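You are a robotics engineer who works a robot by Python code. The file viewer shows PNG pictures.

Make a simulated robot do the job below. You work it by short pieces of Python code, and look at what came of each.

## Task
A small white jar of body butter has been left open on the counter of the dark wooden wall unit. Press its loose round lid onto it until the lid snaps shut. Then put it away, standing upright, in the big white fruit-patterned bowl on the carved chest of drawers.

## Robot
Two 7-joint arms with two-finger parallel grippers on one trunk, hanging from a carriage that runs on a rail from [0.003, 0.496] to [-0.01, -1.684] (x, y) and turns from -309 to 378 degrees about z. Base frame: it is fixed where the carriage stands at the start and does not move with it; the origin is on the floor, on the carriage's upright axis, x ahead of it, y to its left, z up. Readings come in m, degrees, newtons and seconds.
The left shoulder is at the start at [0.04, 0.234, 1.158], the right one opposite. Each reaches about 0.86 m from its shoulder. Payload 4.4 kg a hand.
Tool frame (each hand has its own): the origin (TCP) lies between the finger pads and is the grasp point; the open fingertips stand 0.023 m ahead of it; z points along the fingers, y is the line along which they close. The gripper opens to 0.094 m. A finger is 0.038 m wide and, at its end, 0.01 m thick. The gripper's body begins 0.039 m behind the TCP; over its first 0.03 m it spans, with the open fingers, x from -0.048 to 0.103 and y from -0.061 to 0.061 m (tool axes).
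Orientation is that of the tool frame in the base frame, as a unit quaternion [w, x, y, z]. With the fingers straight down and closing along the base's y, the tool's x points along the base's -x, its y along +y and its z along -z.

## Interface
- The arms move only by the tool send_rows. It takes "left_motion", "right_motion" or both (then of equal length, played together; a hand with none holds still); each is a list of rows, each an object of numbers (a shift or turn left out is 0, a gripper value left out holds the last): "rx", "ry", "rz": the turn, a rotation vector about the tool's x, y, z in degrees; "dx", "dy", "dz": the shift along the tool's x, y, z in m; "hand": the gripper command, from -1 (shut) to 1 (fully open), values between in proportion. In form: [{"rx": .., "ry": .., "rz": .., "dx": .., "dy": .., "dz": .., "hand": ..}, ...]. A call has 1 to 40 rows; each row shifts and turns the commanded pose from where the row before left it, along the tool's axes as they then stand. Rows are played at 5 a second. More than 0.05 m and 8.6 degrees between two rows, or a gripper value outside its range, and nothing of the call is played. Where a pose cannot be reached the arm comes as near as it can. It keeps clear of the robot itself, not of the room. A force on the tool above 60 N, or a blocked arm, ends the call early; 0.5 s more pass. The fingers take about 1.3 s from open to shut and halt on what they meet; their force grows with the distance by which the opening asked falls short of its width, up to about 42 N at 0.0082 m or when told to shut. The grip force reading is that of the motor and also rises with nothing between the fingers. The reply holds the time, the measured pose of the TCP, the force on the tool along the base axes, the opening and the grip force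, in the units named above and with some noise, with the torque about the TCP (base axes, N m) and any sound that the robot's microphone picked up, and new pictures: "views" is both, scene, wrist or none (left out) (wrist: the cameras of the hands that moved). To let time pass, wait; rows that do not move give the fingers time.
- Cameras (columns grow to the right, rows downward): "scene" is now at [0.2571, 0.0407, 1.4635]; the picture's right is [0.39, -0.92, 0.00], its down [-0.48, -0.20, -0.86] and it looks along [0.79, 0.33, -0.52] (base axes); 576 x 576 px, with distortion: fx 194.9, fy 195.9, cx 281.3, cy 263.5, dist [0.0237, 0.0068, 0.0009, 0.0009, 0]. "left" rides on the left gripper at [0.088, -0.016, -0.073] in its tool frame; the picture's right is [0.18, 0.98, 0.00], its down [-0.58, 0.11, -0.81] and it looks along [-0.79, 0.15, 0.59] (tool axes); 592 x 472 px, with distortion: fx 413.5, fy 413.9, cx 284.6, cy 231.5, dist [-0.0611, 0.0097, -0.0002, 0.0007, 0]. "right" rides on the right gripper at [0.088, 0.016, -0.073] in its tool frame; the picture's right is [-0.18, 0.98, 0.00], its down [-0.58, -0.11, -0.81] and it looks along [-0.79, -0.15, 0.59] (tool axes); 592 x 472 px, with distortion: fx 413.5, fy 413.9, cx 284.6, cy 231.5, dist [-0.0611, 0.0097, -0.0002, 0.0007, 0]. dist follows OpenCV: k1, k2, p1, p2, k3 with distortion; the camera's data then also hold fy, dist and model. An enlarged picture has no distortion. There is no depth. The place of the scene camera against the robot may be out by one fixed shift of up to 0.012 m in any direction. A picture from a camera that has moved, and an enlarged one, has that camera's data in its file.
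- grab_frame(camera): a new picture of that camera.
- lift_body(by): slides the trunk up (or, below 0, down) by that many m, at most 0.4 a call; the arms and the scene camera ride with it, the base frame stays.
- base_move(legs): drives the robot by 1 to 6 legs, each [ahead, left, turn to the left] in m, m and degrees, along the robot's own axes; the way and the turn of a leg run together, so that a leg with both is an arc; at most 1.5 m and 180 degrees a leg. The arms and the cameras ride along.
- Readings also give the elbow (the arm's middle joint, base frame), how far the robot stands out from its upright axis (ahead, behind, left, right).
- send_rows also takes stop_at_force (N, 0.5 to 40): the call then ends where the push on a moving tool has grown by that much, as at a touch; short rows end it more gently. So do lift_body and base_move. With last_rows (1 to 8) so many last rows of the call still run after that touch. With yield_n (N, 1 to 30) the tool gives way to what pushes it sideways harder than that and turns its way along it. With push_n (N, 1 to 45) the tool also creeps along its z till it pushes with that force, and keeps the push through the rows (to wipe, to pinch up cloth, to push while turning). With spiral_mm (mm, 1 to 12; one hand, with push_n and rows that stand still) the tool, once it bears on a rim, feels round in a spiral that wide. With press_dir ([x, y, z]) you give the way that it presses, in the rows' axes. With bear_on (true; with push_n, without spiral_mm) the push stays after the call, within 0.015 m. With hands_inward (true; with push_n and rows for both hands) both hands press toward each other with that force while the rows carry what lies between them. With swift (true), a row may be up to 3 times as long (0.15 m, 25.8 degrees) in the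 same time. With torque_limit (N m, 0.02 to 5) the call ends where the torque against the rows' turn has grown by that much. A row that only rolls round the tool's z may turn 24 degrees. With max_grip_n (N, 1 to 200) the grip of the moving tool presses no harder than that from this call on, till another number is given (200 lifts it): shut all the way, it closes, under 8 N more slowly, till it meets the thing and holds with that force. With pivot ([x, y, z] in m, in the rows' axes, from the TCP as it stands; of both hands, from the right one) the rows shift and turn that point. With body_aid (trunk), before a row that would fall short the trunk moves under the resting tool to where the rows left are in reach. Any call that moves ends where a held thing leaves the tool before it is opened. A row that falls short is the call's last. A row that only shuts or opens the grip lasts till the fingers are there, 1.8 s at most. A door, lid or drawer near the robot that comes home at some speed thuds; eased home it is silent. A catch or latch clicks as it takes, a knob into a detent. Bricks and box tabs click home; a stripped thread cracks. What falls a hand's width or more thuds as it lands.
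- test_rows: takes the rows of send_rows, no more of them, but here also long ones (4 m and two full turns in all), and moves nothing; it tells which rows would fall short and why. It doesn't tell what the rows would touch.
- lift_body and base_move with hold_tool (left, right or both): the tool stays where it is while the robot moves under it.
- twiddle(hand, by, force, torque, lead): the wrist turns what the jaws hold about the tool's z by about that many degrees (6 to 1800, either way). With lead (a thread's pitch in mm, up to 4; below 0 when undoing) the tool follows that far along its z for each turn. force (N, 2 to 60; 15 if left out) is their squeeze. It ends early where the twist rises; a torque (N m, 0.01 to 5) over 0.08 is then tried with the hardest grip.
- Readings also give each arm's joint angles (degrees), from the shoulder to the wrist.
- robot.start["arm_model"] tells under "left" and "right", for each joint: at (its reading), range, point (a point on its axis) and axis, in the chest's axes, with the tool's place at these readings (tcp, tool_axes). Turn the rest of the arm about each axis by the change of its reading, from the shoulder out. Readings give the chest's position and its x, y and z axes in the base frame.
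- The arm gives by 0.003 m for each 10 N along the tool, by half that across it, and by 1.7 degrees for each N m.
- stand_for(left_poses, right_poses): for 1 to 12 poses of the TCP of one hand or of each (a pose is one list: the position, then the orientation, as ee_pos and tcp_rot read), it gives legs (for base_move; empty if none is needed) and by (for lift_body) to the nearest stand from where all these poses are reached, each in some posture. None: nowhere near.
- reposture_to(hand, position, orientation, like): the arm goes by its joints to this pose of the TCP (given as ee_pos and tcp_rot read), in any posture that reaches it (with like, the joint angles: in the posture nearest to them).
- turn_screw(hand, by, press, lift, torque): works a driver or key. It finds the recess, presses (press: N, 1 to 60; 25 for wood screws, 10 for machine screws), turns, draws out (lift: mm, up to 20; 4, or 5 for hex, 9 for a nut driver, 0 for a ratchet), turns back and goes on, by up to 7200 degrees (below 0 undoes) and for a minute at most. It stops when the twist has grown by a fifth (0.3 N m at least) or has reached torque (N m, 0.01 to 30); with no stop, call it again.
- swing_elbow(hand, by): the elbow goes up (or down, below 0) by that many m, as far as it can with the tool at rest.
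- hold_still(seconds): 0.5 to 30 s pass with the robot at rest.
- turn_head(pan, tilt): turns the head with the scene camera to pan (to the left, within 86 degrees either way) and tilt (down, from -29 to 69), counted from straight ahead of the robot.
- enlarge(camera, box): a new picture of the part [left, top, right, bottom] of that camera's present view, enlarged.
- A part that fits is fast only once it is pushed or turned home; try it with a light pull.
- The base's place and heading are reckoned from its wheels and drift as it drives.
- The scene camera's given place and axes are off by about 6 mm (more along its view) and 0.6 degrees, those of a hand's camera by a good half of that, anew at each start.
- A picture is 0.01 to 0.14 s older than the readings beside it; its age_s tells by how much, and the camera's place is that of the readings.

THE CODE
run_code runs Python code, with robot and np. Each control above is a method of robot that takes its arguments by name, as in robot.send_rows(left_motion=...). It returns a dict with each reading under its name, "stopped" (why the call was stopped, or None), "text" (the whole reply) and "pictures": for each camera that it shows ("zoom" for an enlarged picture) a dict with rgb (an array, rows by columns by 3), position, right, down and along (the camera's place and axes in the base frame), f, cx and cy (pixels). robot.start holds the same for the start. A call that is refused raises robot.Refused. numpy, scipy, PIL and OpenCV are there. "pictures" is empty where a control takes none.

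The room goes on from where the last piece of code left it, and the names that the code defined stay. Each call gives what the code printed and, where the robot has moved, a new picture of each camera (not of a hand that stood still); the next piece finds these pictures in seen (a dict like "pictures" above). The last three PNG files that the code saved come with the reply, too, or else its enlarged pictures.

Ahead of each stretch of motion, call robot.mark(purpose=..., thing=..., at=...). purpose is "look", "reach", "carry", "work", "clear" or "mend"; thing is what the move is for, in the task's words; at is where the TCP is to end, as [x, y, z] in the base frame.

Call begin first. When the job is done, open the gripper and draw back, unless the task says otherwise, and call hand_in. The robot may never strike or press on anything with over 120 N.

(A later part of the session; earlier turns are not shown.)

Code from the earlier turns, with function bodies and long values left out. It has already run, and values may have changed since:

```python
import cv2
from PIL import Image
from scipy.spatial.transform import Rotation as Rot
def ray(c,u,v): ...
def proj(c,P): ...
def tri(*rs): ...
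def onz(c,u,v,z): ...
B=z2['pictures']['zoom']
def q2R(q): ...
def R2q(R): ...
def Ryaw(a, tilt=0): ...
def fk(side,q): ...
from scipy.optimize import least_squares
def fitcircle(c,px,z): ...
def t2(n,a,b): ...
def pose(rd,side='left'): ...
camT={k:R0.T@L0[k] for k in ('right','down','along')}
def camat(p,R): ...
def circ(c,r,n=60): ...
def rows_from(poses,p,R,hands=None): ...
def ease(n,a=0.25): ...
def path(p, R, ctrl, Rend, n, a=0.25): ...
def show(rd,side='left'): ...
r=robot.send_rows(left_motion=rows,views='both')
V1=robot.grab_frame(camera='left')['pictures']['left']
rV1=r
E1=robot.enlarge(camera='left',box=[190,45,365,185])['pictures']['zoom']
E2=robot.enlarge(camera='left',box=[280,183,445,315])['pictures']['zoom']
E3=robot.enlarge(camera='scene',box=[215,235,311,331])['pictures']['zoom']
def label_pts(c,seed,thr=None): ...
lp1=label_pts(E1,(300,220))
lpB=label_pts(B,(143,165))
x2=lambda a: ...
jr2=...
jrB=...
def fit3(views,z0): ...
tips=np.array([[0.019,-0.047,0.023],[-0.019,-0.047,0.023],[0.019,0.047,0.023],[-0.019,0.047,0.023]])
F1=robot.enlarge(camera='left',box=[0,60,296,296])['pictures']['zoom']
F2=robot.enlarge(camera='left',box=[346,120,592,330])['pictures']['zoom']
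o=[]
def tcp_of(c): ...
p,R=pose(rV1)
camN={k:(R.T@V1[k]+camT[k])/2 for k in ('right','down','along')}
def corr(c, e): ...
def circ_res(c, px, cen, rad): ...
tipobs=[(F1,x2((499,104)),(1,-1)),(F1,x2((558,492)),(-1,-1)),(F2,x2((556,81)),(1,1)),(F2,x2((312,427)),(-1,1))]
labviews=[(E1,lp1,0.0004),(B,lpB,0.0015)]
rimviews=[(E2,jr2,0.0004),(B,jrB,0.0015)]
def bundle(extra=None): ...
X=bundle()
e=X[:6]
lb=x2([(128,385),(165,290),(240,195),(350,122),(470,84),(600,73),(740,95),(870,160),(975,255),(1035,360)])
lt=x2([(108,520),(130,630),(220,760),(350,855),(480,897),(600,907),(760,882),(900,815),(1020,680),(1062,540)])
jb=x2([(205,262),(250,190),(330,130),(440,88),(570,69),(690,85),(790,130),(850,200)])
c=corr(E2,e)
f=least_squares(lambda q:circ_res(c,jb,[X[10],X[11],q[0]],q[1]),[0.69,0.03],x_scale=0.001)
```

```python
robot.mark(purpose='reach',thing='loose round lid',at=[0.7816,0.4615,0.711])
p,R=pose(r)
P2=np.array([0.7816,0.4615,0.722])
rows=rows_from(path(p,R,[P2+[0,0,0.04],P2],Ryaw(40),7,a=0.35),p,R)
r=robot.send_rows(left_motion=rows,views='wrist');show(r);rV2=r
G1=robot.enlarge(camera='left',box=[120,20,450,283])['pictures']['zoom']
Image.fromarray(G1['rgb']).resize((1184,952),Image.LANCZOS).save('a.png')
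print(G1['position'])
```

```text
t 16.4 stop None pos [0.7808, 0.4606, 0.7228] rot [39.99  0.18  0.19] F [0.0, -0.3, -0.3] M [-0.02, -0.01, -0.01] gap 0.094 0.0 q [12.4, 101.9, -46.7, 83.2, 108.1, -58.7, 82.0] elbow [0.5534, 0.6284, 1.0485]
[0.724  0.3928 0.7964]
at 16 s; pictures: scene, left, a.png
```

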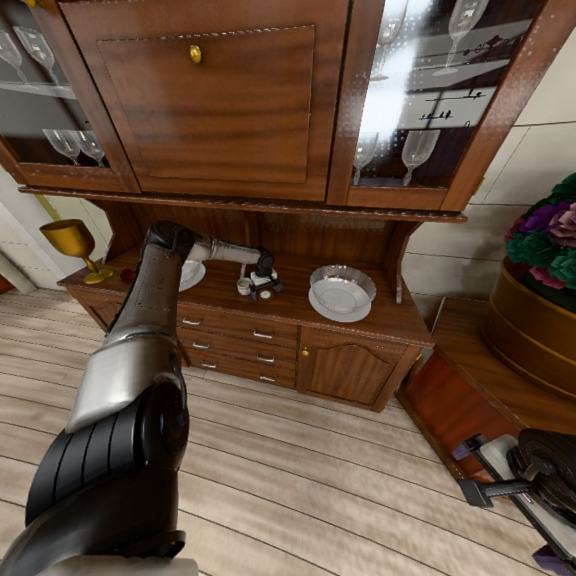

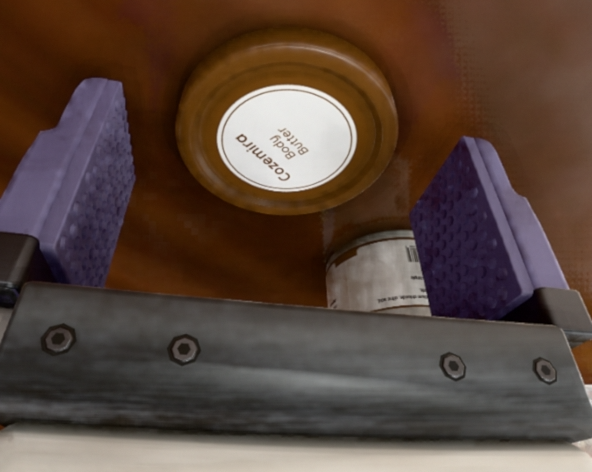

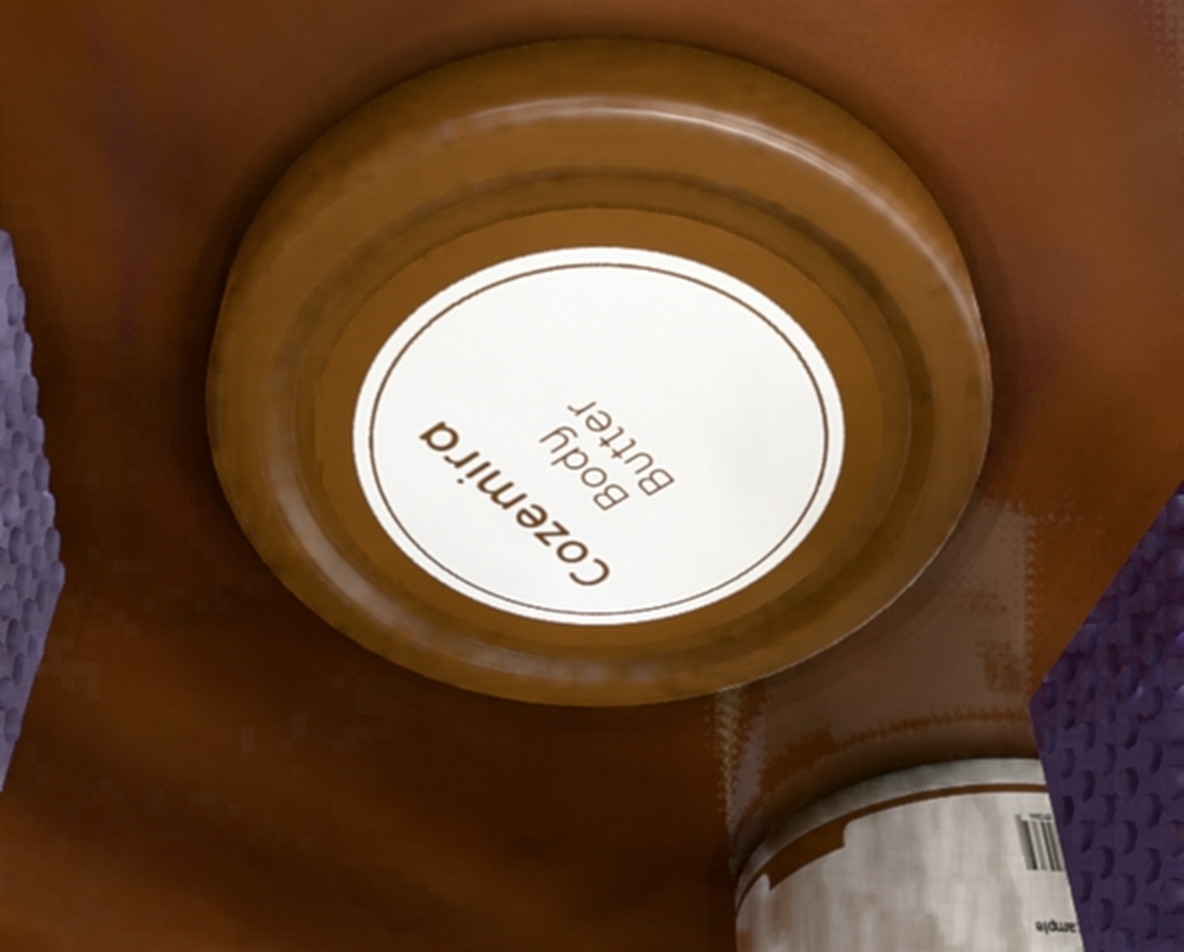

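```python
lpG=label_pts(G1,(320,170))
print(fit3([(corr(E1,X[:6]),lp1),(corr(G1,X[:6]),lpG)],0.69))
labviews=[(E1,lp1,0),(B,lpB,0),(G1,lpG,0)]
X=bundle();e=X[:6]
c=corr(E1,e)
for pts,n in ((lb,'lid bottom'),(lt,'lid top edge')):
    f=least_squares(lambda q:circ_res(c,pts,[X[6],X[7],q[0]],q[1]),[0.69,0.035],x_scale=0.001);print(n,f.x,np.abs(f.fun).max()*c['f'])
c=corr(E2,e);f=least_squares(lambda q:circ_res(c,jb,[X[10],X[11],q[0]],q[1]),[0.69,0.03],x_scale=0.001);print('jar bottom',f.x,np.abs(f.fun).max()*c['f'])
for i in range(3):
    g=robot.grab_frame(camera='left');print(g['pictures']['left']['position'],g['pictures']['left']['along'],g.get('left_ee_pos'))
```

```text
(array([0.7793, 0.4587, 0.6979, 0.0213]), np.float64(0.00041245986068584654))
cost 16.93318683382282 
mount [-0.0002 -0.0015  0.0023] [ 0.1136 -0.2427 -0.0484] 
label [0.7814 0.4612 0.6947 0.022 ] [0.0007 0.0008 0.0012 0.0001] 
rim [0.7965 0.5591 0.7355 0.0316] [0.0007 0.001  0.0012 0.0001] 
tips [0.0188 0.0481 0.0223] sh [ 0.0002 -0.0017  0.0018]
lid bottom [0.6868 0.0345] 1.12760282530389
lid top edge [0.6954 0.0345] 1.9867094264961265
jar bottom [0.6876 0.0303] 1.4367702792993728
[0.724  0.3928 0.7964] [ 0.5105  0.6222 -0.5936] None
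[0.724  0.3928 0.7964] [ 0.5105  0.6222 -0.5936] None
[0.724  0.3928 0.7964] [ 0.5105  0.6222 -0.5936] None
at 16 s; pictures: none, as the robot has not moved
```

```python
p,R=pose(r)
tgt=np.array([0.7808,0.4607])
zs=[0.719,0.716,0.7142,0.7130,0.7118,0.7106,0.7094,0.7082,0.7070,0.7058]
poses=[(np.r_[tgt,z],Ryaw(40)) for z in zs]
rows=rows_from(poses,p,R)+[dict(dz=-0.0012),dict()]
r=robot.send_rows(left_motion=rows,stop_at_force=2.5,last_rows=2,views='wrist');print(r['text']);show(r)
G2=robot.enlarge(camera='left',box=[120,20,450,283])['pictures']['zoom']
lpG2=label_pts(G2,(320,200))
print(fit3([(corr(E1,X[:6]),lp1),(corr(G2,X[:6]),lpG2)],0.69))
```

```text
time: 19.3
left_ee_pos: [0.7822, 0.4605, 0.7082]
left_tcp_rot: [0.0, -0.342, 0.94, 0.0]
left_ft_force: [0.2, 0.9, 0.1]
left_mean force: [-0.38, -0.18, 0.76]
left_moment: [0.01, -0.02, -0.01]
left_finger_gap: 0.094
left_gripper_force: 0.0
left_joint angles: [11.9, 100.4, -46.9, 82.3, 107.2, -57.9, 82.0]
left_elbow: [0.5563, 0.6284, 1.0374]
right_ee_pos: [0.3383, -0.0921, 0.7554]
right_tcp_rot: [-0.001, 0.5, 0.866, 0.0]
right_ft_force: [-0.1, 0.0, -0.1]
right_mean force: [-0.13, 0.37, 0.06]
right_moment: [0.0, -0.01, 0.0]
right_finger_gap: 0.0937
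right_gripper_force: 0.1
right_joint angles: [84.5, 3.3, -93.1, 70.3, -94.0, 84.9, -112.7]
right_elbow: [0.0149, -0.1013, 0.9477]
left joints allow a turn about the tool's z of: [250.0, -90.0]
a touch in row 11; it went on from row 12
trunk travel left (down, up): [-0.204, 0.566]
robot x, y, heading: [0.003, 0.3683, -60.0]
stands out: [0.618, 0.094, 0.772, 0.3]
chest position: [0.0014, 0.3694, 0.9872]
chest axes: [[0.4986, -0.8668, 0.0], [0.8668, 0.4986, 0.0], [0.0, 0.0, 1.0]]
head pan, tilt: [72.1, 34.9]
t 19.3 stop None pos [0.7822, 0.4605, 0.7082] rot [39.99  0.    0.  ] F [0.2, 0.9, 0.1] M [0.01, -0.02, -0.01] gap 0.094 0.0 q [11.9, 100.4, -46.9, 82.3, 107.2, -57.9, 82.0] elbow [0.5563, 0.6284, 1.0374]
(array([0.7835, 0.4638, 0.6905, 0.0227]), np.float64(0.00031663184904641054))
at 19 s; pictures: scene, left, 043_zoom.png
```

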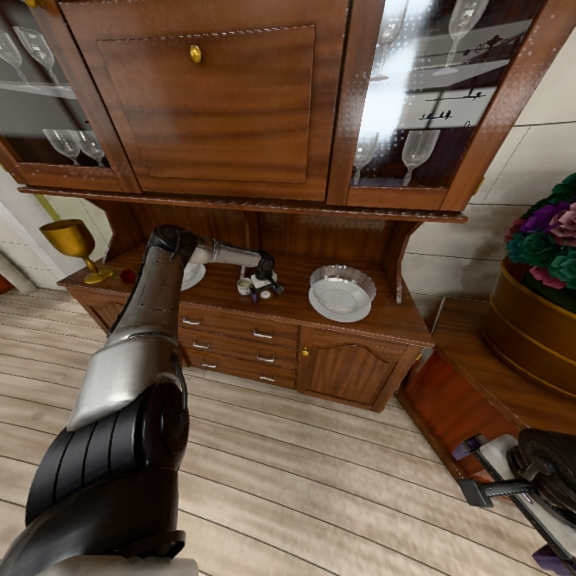

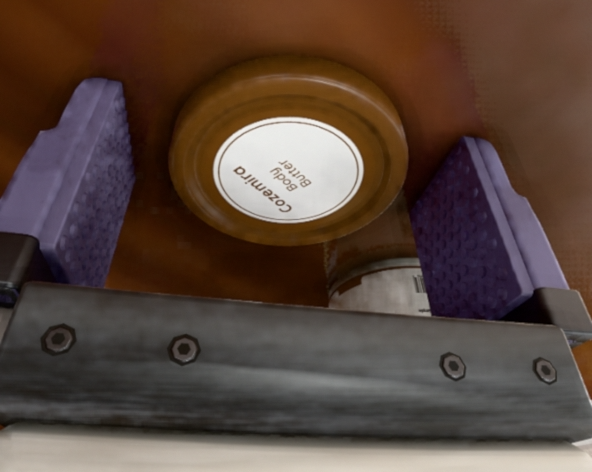

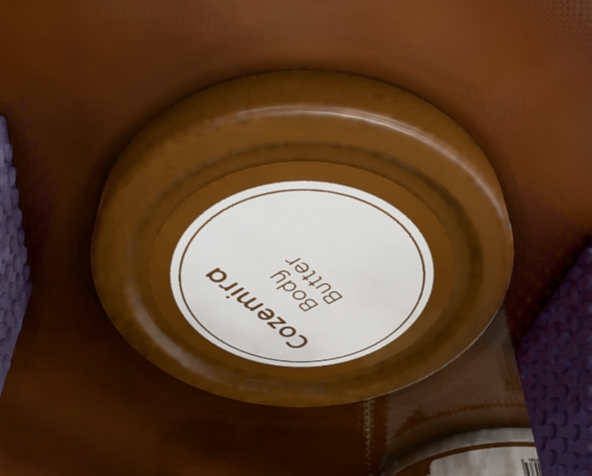

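```python
rG=r
r=robot.send_rows(left_motion=[dict(hand=-1)],views='wrist');show(r)
H1=robot.enlarge(camera='left',box=[120,20,450,283])['pictures']['zoom'];rH=r
if 0.063<r['left_finger_gap']<0.074:
    p,R=pose(r)
    P3=np.array([0.7972,0.5600,0.772])
    robot.mark(purpose='carry',thing='loose round lid',at=P3.tolist())
    ps=path(p,R,[p+[0,0,0.075],p+[0,0,0.085],P3+[-0.004,-0.03,0.006],P3],Ryaw(40),10,a=0.3)
    print(np.array([a for a,b in ps]))
    r=robot.send_rows(left_motion=rows_from(ps,p,R)+[dict()],views='wrist');show(r)
    H2=robot.enlarge(camera='left',box=[120,0,450,263])['pictures']['zoom']
    Image.fromarray(H2['rgb']).resize((1184,952),Image.LANCZOS).save('a.png')
    H3=robot.enlarge(camera='scene',box=[205,235,301,331])['pictures']['zoom']
    Image.fromarray(H3['rgb']).resize((1152,1152),Image.LANCZOS).save('b.png')
```

```text
t 20.8 stop None pos [0.782, 0.4606, 0.7083] rot [39.88 -0.25  0.03] F [0.2, -0.2, 0.4] M [-0.01, 0.02, 0.0] gap 0.0704 42.0 q [11.9, 100.5, -46.9, 82.6, 106.9, -57.6, 82.3] elbow [0.5563, 0.6284, 1.0374]
[[0.782  0.4606 0.7121]
 [0.782  0.4606 0.7236]
 [0.7821 0.4613 0.7426]
 [0.7828 0.4655 0.765 ]
 [0.7854 0.4817 0.7797]
 [0.7889 0.5042 0.7813]
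 [0.7923 0.5266 0.7785]
 [0.7951 0.5452 0.775 ]
 [0.7967 0.5563 0.7727]
 [0.7972 0.56   0.772 ]]
t 23.3 stop None pos [0.7972, 0.5613, 0.7702] rot [39.99 -0.22 -0.08] F [0.2, -0.3, 0.2] M [-0.01, 0.01, -0.01] gap 0.0704 42.1 q [21.2, 110.6, -62.7, 78.1, 121.6, -58.0, 64.1] elbow [0.5267, 0.6533, 1.0903]
at 23 s; pictures: scene, left, a.png, b.png
```

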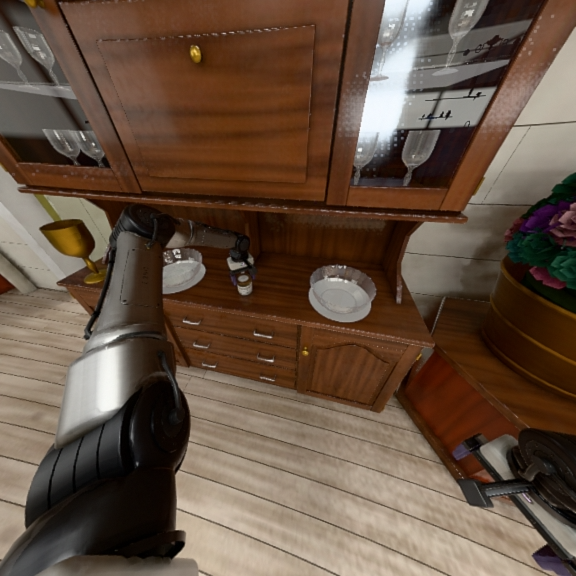

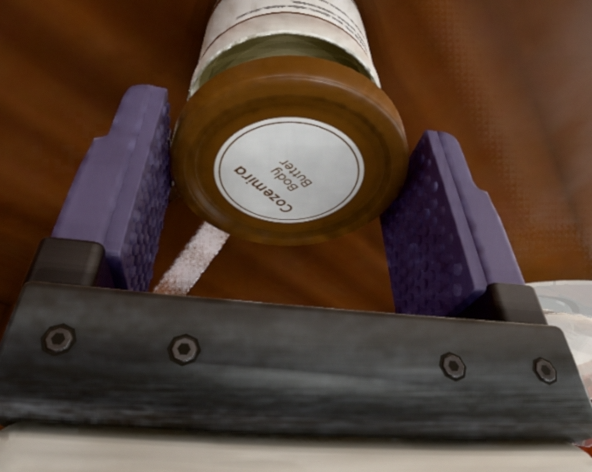

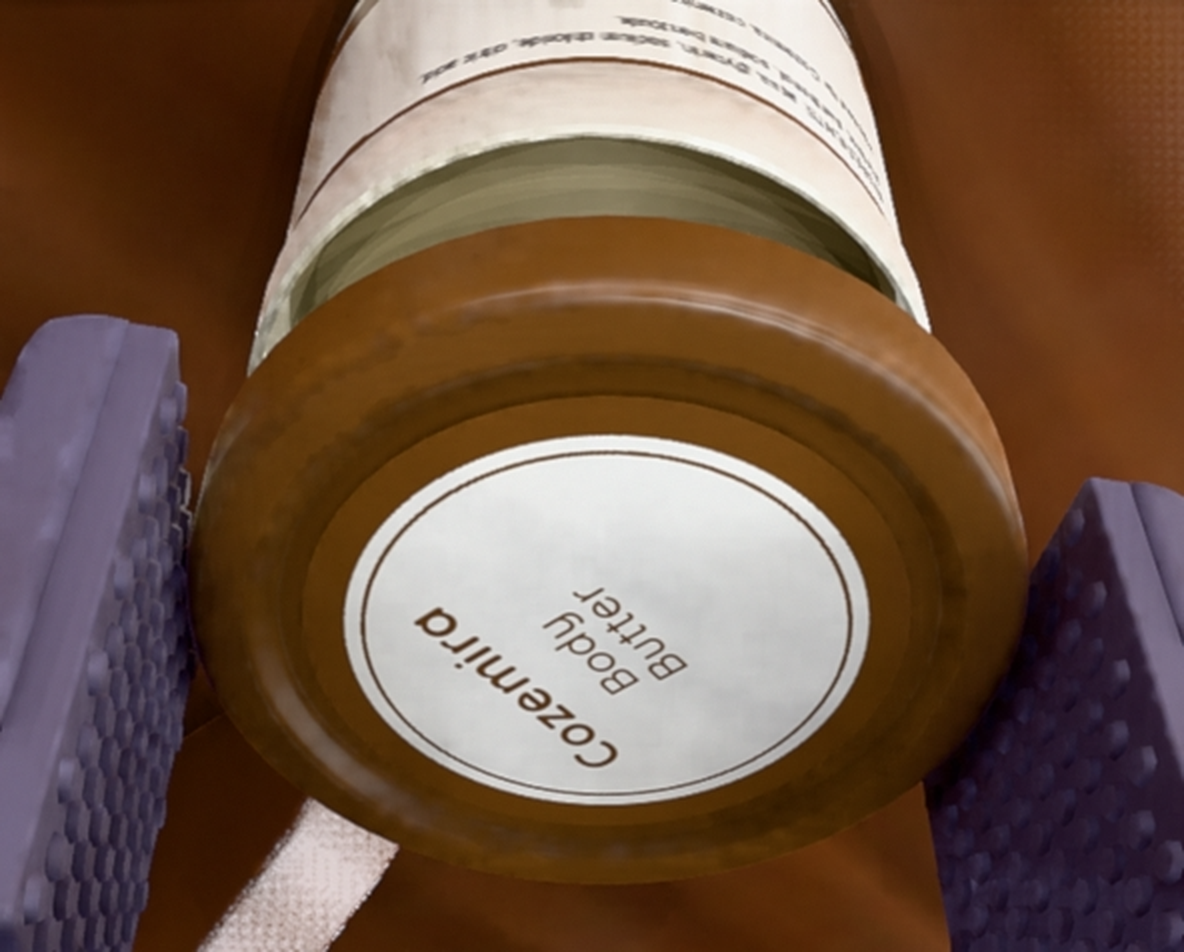

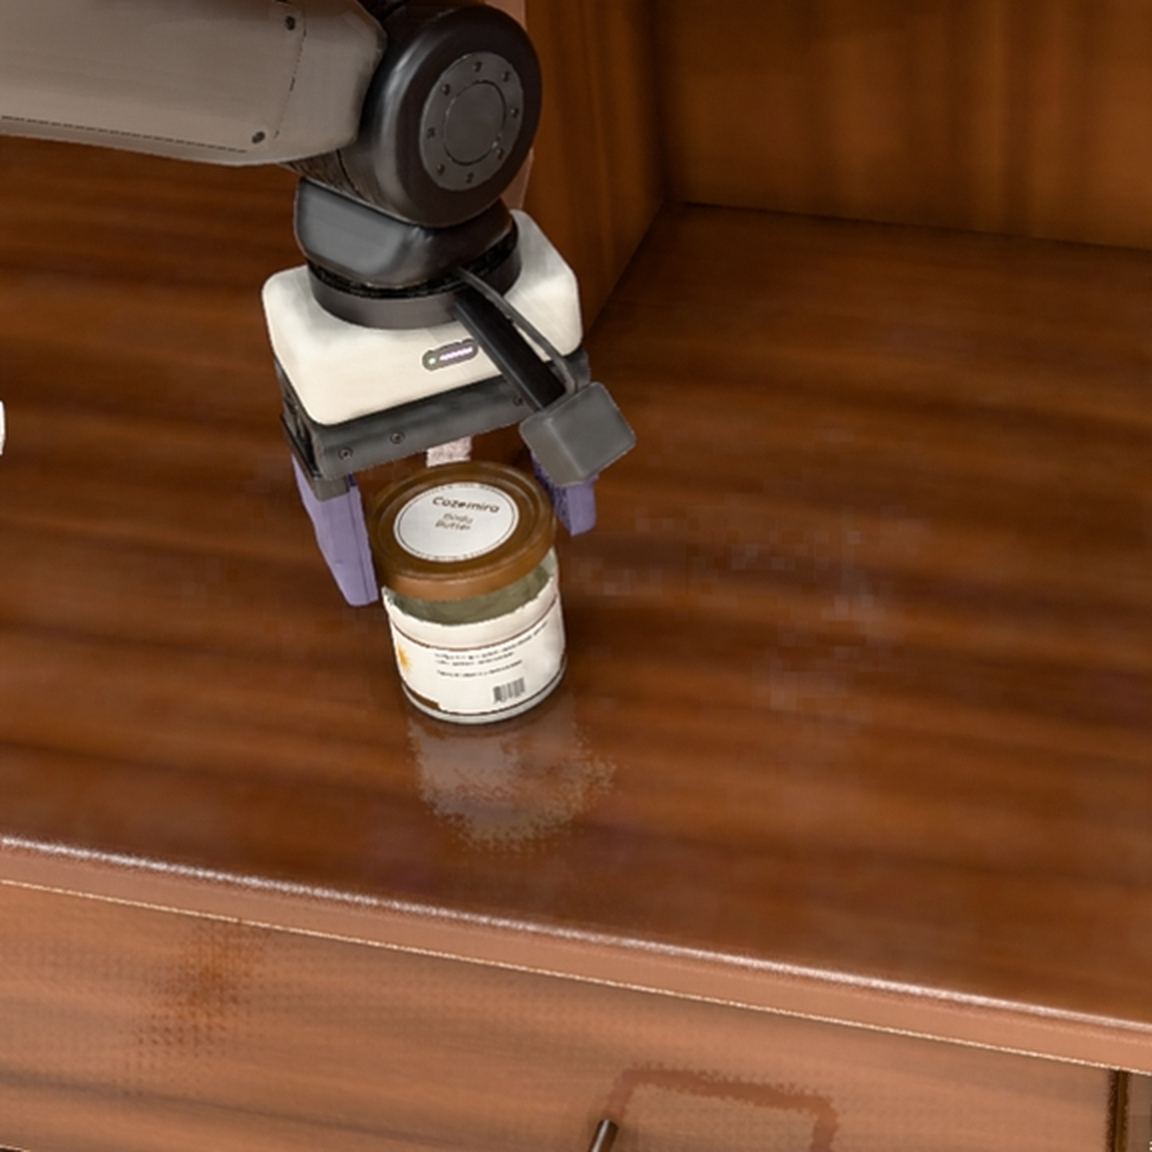

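```python
from scipy.ndimage import map_coordinates,gaussian_filter,gaussian_filter1d
def refine(c,pts,mode,ch=2,w=4,n=40):
    pts=np.asarray(pts,float);sl=np.r_[0,np.cumsum(np.linalg.norm(np.diff(pts,axis=0),axis=1))]
    from scipy.interpolate import CubicSpline
    cs=CubicSpline(sl,pts);t=np.linspace(0,sl[-1],n);P=cs(t);T=cs(t,1);T/=np.linalg.norm(T,axis=1)[:,None];N=np.stack([-T[:,1],T[:,0]],1)
    im=gaussian_filter(c['rgb'].astype(float).mean(2) if ch is None else c['rgb'][...,ch].astype(float),0.6);o=np.arange(-w,w+.01,0.1);out=[]
    for a,nn,tt in zip(P,N,T):
        pr=np.mean([map_coordinates(im,[(a[1]+o*nn[1]+k*tt[1]),(a[0]+o*nn[0]+k*tt[0])],order=3,prefilter=True,mode='nearest') for k in (-2,0,2)],0)
        g=np.gradient(pr)
        i={'dark':np.argmin(pr),'fall':np.argmin(g),'rise':np.argmax(g)}[mode];out.append(a+o[i]*nn)
    return np.array(out)
e=X[:6];ZC=0.684
# picture 1 (both on the counter)
cE1,cE2=corr(E1,e),corr(E2,e)
lbE=refine(E1,lb,'rise',ch=1,n=24)
lineE=refine(E2,x2([(222,590),(262,525),(330,480),(420,444),(520,423),(620,416),(720,422),(810,446),(880,483),(915,520)]),'dark',ch=2,n=24)
rimE=refine(E2,x2([(240,682),(290,637),(360,597),(450,565),(560,545),(650,542),(760,553),(850,581),(915,617)]),'fall',ch=2,n=24)
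jbE=refine(E2,jb,'rise',ch=2,n=24)
farE=refine(E2,x2([(968,715),(955,742),(900,800),(820,848),(720,883),(620,902),(540,906),(440,899),(340,876),(270,842)]),'rise',ch=2,n=24)
# picture 2 (lid held)
cH=corr(H2,e);lpH=label_pts(H2,(330,260))
lbH=refine(H2,x2([(262,358),(320,305),(400,262),(500,229),(620,215),(740,228),(840,268),(915,322)]),'fall',ch=1,w=3,n=24)
lineH=refine(H2,x2([(305,208),(345,155),(420,100),(500,69),(600,58),(700,74),(780,112),(850,172),(880,212)]),'dark',ch=2,n=24)
rimH=refine(H2,x2([(300,278),(350,225),(420,180),(500,150),(600,138),(700,152),(780,186),(850,238),(890,285)]),'fall',ch=2,n=24)
def vis(c,sets,fn):
    im=cv2.resize(c['rgb'],None,fx=2,fy=2,interpolation=cv2.INTER_CUBIC)
    for S_ in sets:
        for u,v in S_: cv2.circle(im,(int(round(u*2+.5)),int(round(v*2+.5))),2,(0,255,0),-1)
    Image.fromarray(im).save(fn)
vis(E2,[lineE,rimE,jbE,farE],'a.png');vis(H2,[lpH,lbH,lineH,rimH],'b.png');vis(E1,[lp1,lbE],'c.png')
def res(x):
    lx,ly,hl,rl,rb, jx,jy,rjb,hline,rline,hrim,rin,rout, Lx,Ly,Lz, Jx,Jy,Jz=x
    o=[circ_res(cE1,lp1[::3],[lx,ly,ZC+hl],rl),circ_res(cE1,lbE,[lx,ly,ZC],rb),
       circ_res(cE2,jbE,[jx,jy,ZC+0.0005],rjb),circ_res(cE2,lineE,[jx,jy,ZC+hline],rline),circ_res(cE2,rimE,[jx,jy,ZC+hrim],rin),circ_res(cE2,farE,[jx,jy,ZC+hrim],rout),
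       circ_res(cH,lpH[::3],[Lx,Ly,Lz+hl],rl),circ_res(cH,lbH,[Lx,Ly,Lz],rb),
       circ_res(cH,lineH,[Jx,Jy,Jz+hline],rline),circ_res(cH,rimH,[Jx,Jy,Jz+hrim],rin)]
    return np.r_[np.concatenate(o)/0.0005,(rout-rin-0.0008)/0.0004]
f=least_squares(res,[0.782,0.462,0.009,0.022,0.035,0.797,0.561,0.0306,0.039,0.031,0.048,0.031,0.032,0.797,0.561,0.746,0.797,0.561,0.684],x_scale=0.001,loss='soft_l1')
Y=f.x;print(f.cost,len(f.fun))
for n,v,sd in zip('lx,ly,hl,rl,rb,jx,jy,rjb,hline,rline,hrim,rin,rout,Lx,Ly,Lz,Jx,Jy,Jz'.split(','),Y,np.sqrt(np.diag(np.linalg.inv(f.jac.T@f.jac)))):print(n,round(v,4),round(sd,4))
print('offset jar-lid',Y[16:18]-Y[13:15],'gap',Y[15]-(Y[18]+Y[10]))
```

```text
80.65990957294312 248
lx 0.7832 0.0001
ly 0.4632 0.0001
hl 0.0074 0.0001
rl 0.0224 0.0
rb 0.0354 0.0001
jx 0.7985 0.0001
jy 0.5627 0.0001
rjb 0.031 0.0001
hline 0.0376 0.0001
rline 0.0316 0.0001
hrim 0.0493 0.0001
rin 0.0314 0.0001
rout 0.0323 0.0001
Lx 0.7984 0.0001
Ly 0.5635 0.0001
Lz 0.7485 0.0001
Jx 0.7987 0.0002
Jy 0.5619 0.0002
Jz 0.6835 0.0004
offset jar-lid [ 0.0003 -0.0016] gap 0.015679250037435644
at 23 s; pictures: a.png, b.png, c.png
```

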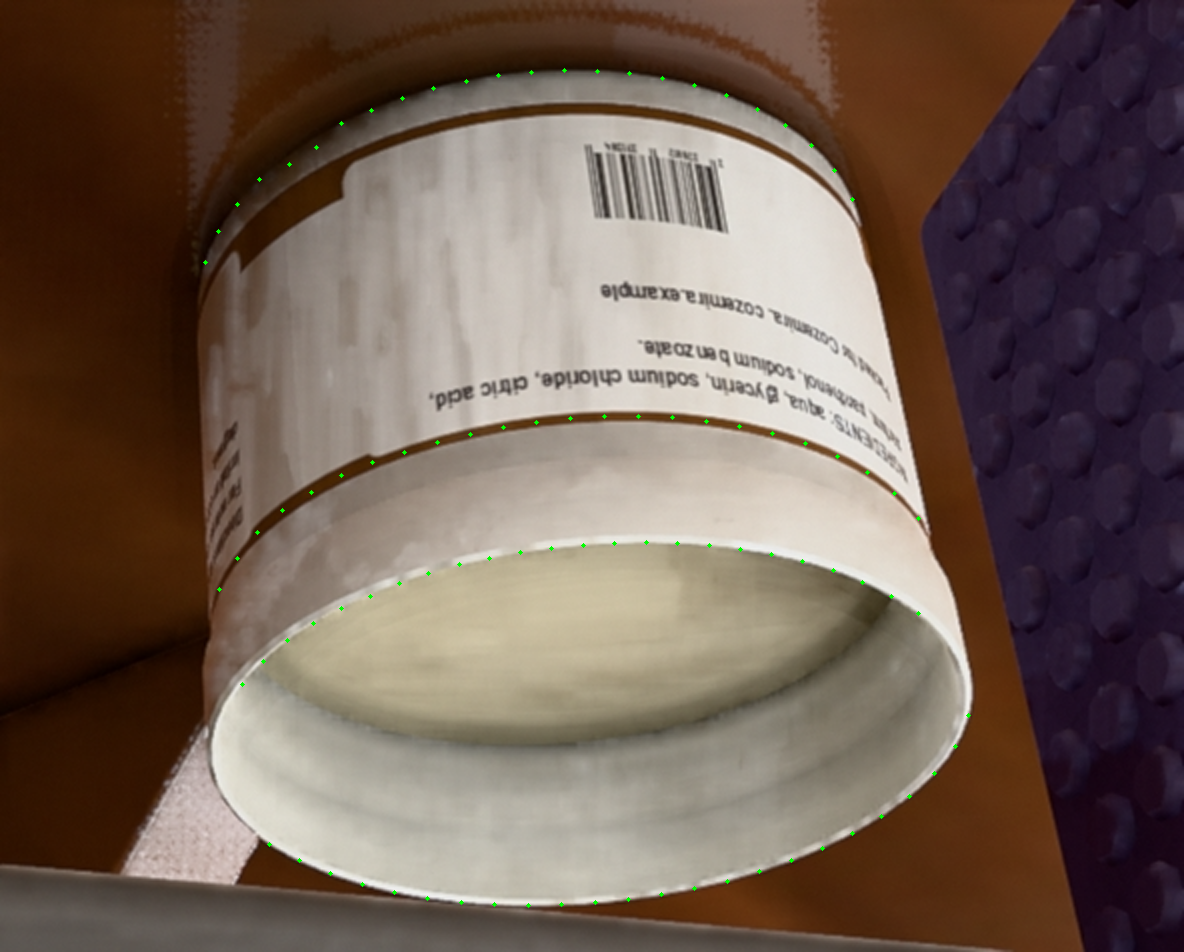

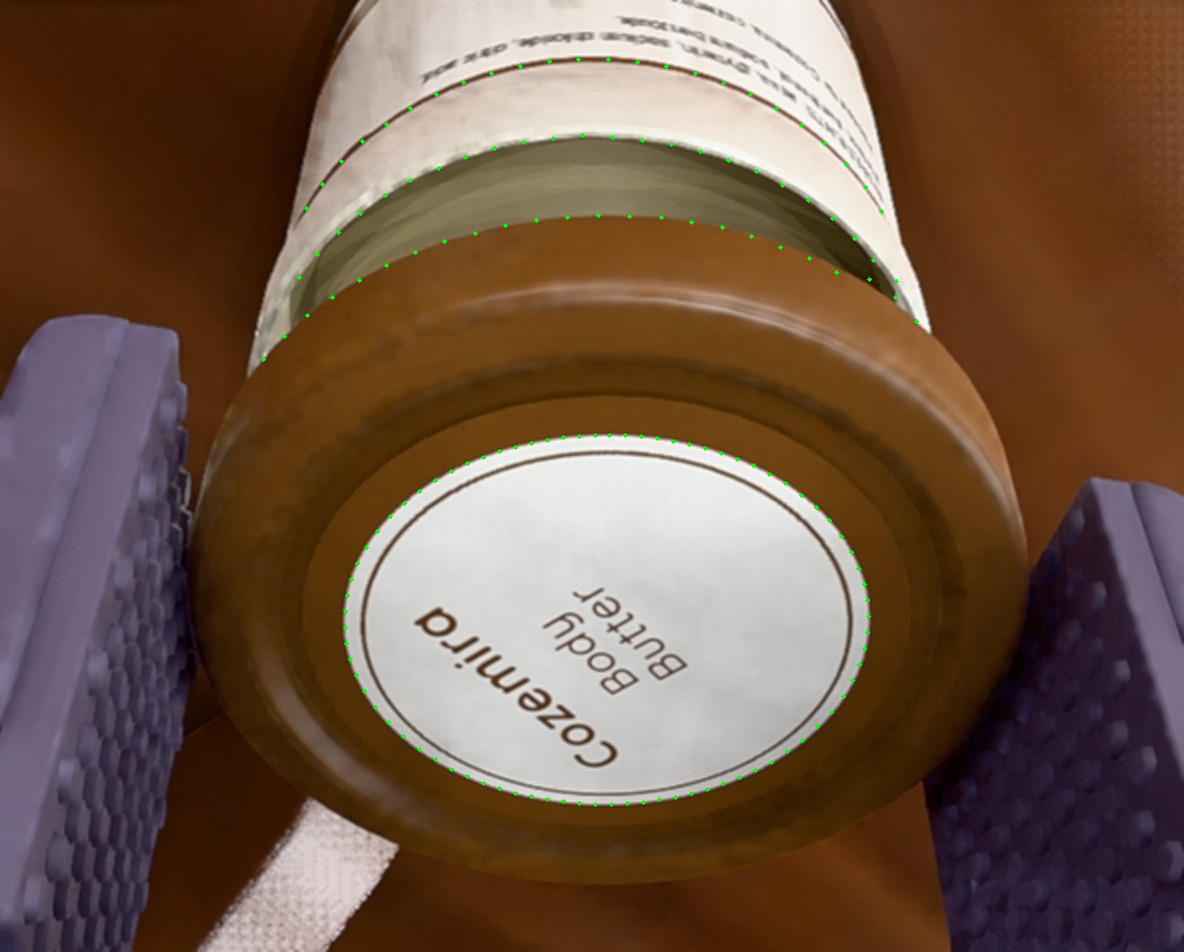

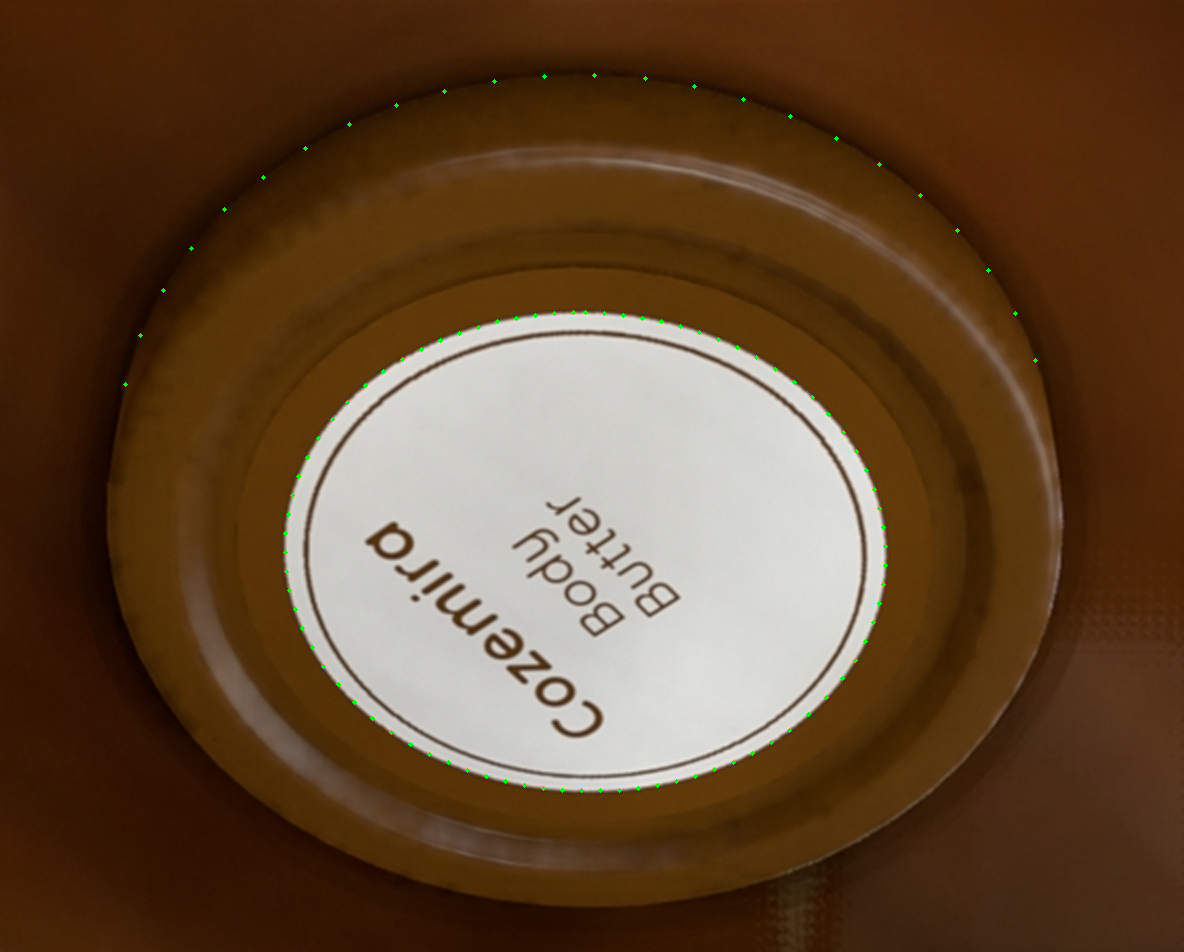

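```python
p,R=pose(r);pH=p.copy()
xy=p[:2]+[0.0003,-0.0015]
robot.mark(purpose='carry',thing='loose round lid',at=[float(xy[0]),float(xy[1]),0.754])
dz=np.cumsum([0.004,0.004,0.003,0.002]+[0.0013]*9)
ps=[(np.r_[xy,p[2]-d],R) for d in dz]
r=robot.send_rows(left_motion=rows_from(ps,p,R),stop_at_force=4,views='wrist');print(r['stopped']);show(r)
print([l for l in r['text'].split('\n') if not l.startswith(('right','left_','chest','head','trunk','stands','robot'))])
K1=robot.enlarge(camera='left',box=[120,0,450,263])['pictures']['zoom']
Image.fromarray(K1['rgb']).resize((1184,952),Image.LANCZOS).save('a.png')
K3=robot.enlarge(camera='scene',box=[220,255,270,305])['pictures']['zoom']
Image.fromarray(K3['rgb']).resize((1152,1152),Image.LANCZOS).save('b.png')
```

```text
stopped in row 12 (left hand): the force on the tool changed by as much as was asked; the commanded pose now lies on the row's line, as far along as the tool got
t 26.2 stop stopped in row 12 (left hand): the force on the tool changed by as much as was asked; the commanded pose now lies on the row's line, as far along as the tool got pos [0.7962, 0.5588, 0.7508] rot [39.88 -0.22 -0.08] F [0.9, 0.1, 1.0] M [-0.04, -0.04, 0.03] gap 0.0704 42.1 q [20.9, 108.7, -63.5, 77.6, 120.9, -56.2, 64.5] elbow [0.5292, 0.6509, 1.0788]
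['time: 26.2', "left joints allow a turn about the tool's z of: [240.0, -130.0]", "stopped in row 12 (left hand): the force on the tool changed by as much as was asked; the commanded pose now lies on the row's line, as far along as the tool got"]
at 26 s; pictures: scene, left, a.png, b.png
```

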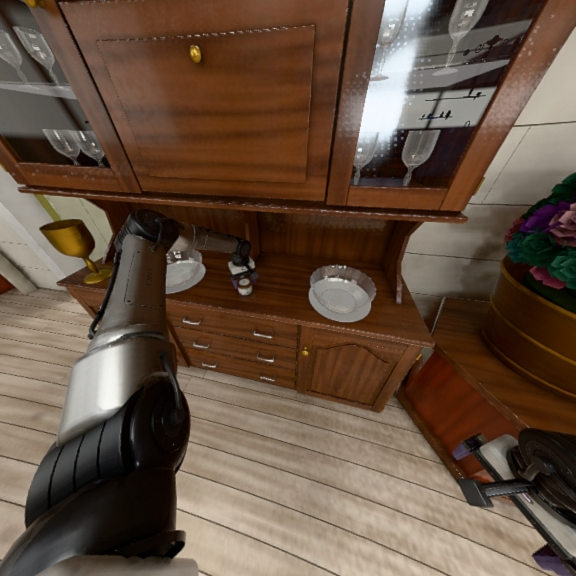

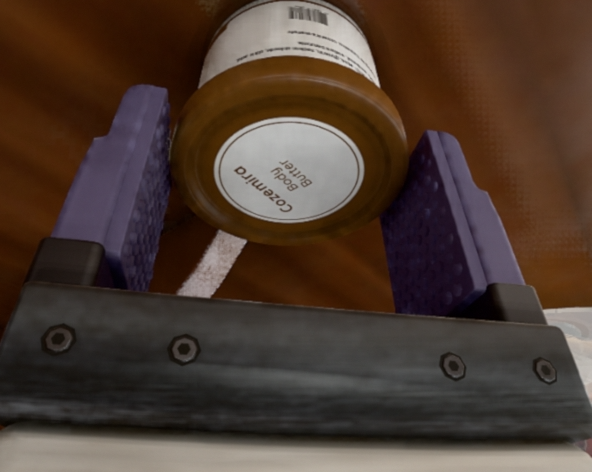

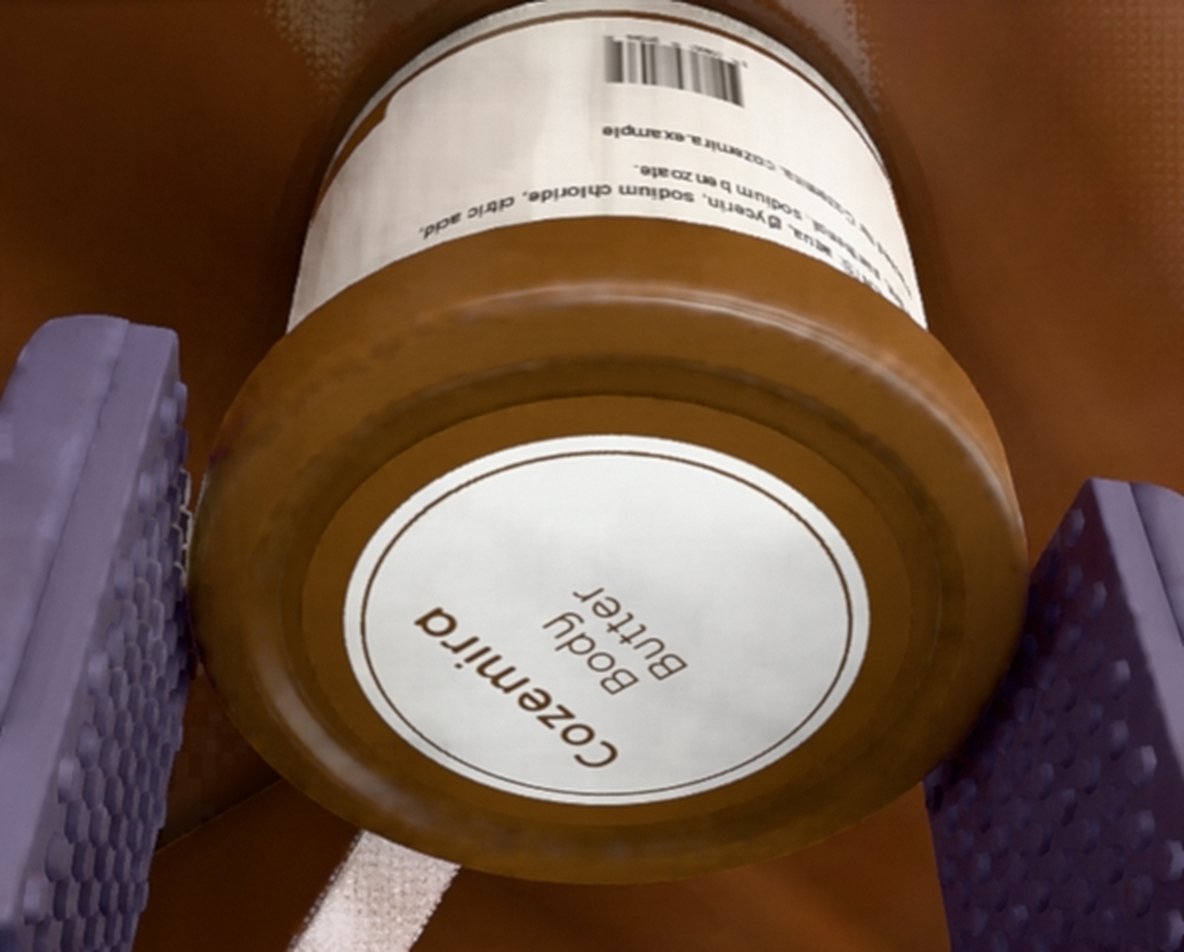

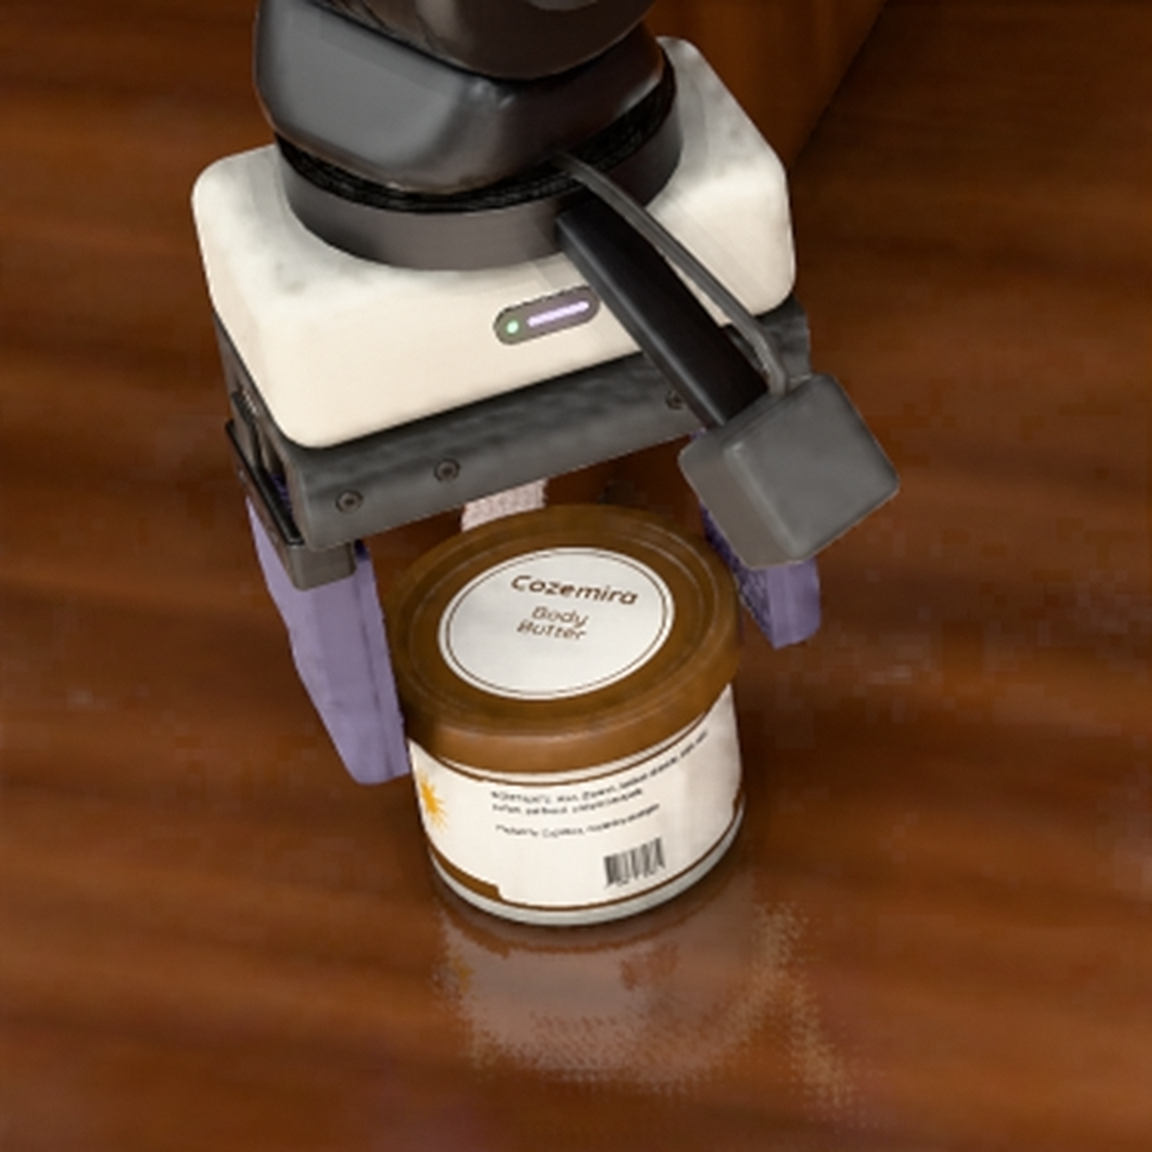

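```python
def extra(rd): return [l for l in rd['text'].split('\n') if not l.startswith(('right','left_ee','left_tcp','left_joint','left_elbow','chest','head','trunk','stands','robot'))]
robot.mark(purpose='work',thing='loose round lid',at=[0.7962,0.5588,0.748])
r=robot.send_rows(left_motion=[dict() for _ in range(8)],push_n=32,views='wrist');show(r);print(extra(r))
K2=robot.enlarge(camera='left',box=[120,0,450,263])['pictures']['zoom']
Image.fromarray(K2['rgb']).resize((1184,952),Image.LANCZOS).save('a.png')
K4=robot.enlarge(camera='scene',box=[220,255,270,305])['pictures']['zoom']
Image.fromarray(K4['rgb']).resize((1152,1152),Image.LANCZOS).save('b.png')
```

```text
t 27.9 stop None pos [0.7994, 0.5593, 0.7522] rot [40.24 -0.07 -0.15] F [-7.4, -1.0, 31.1] M [0.04, 0.27, -0.02] gap 0.0704 42.2 q [20.9, 108.5, -63.6, 77.3, 121.0, -56.3, 64.5] elbow [0.5321, 0.6504, 1.078]
['time: 27.9', 'left_ft_force: [-7.4, -1.0, 31.1]', 'left_mean force: [-6.99, -1.51, 25.67]', 'left_moment: [0.04, 0.27, -0.02]', 'left_finger_gap: 0.0704', 'left_gripper_force: 42.2', "left joints allow a turn about the tool's z of: [240.0, -130.0]", 'heard: snap']
at 28 s; pictures: scene, a.png, b.png
```

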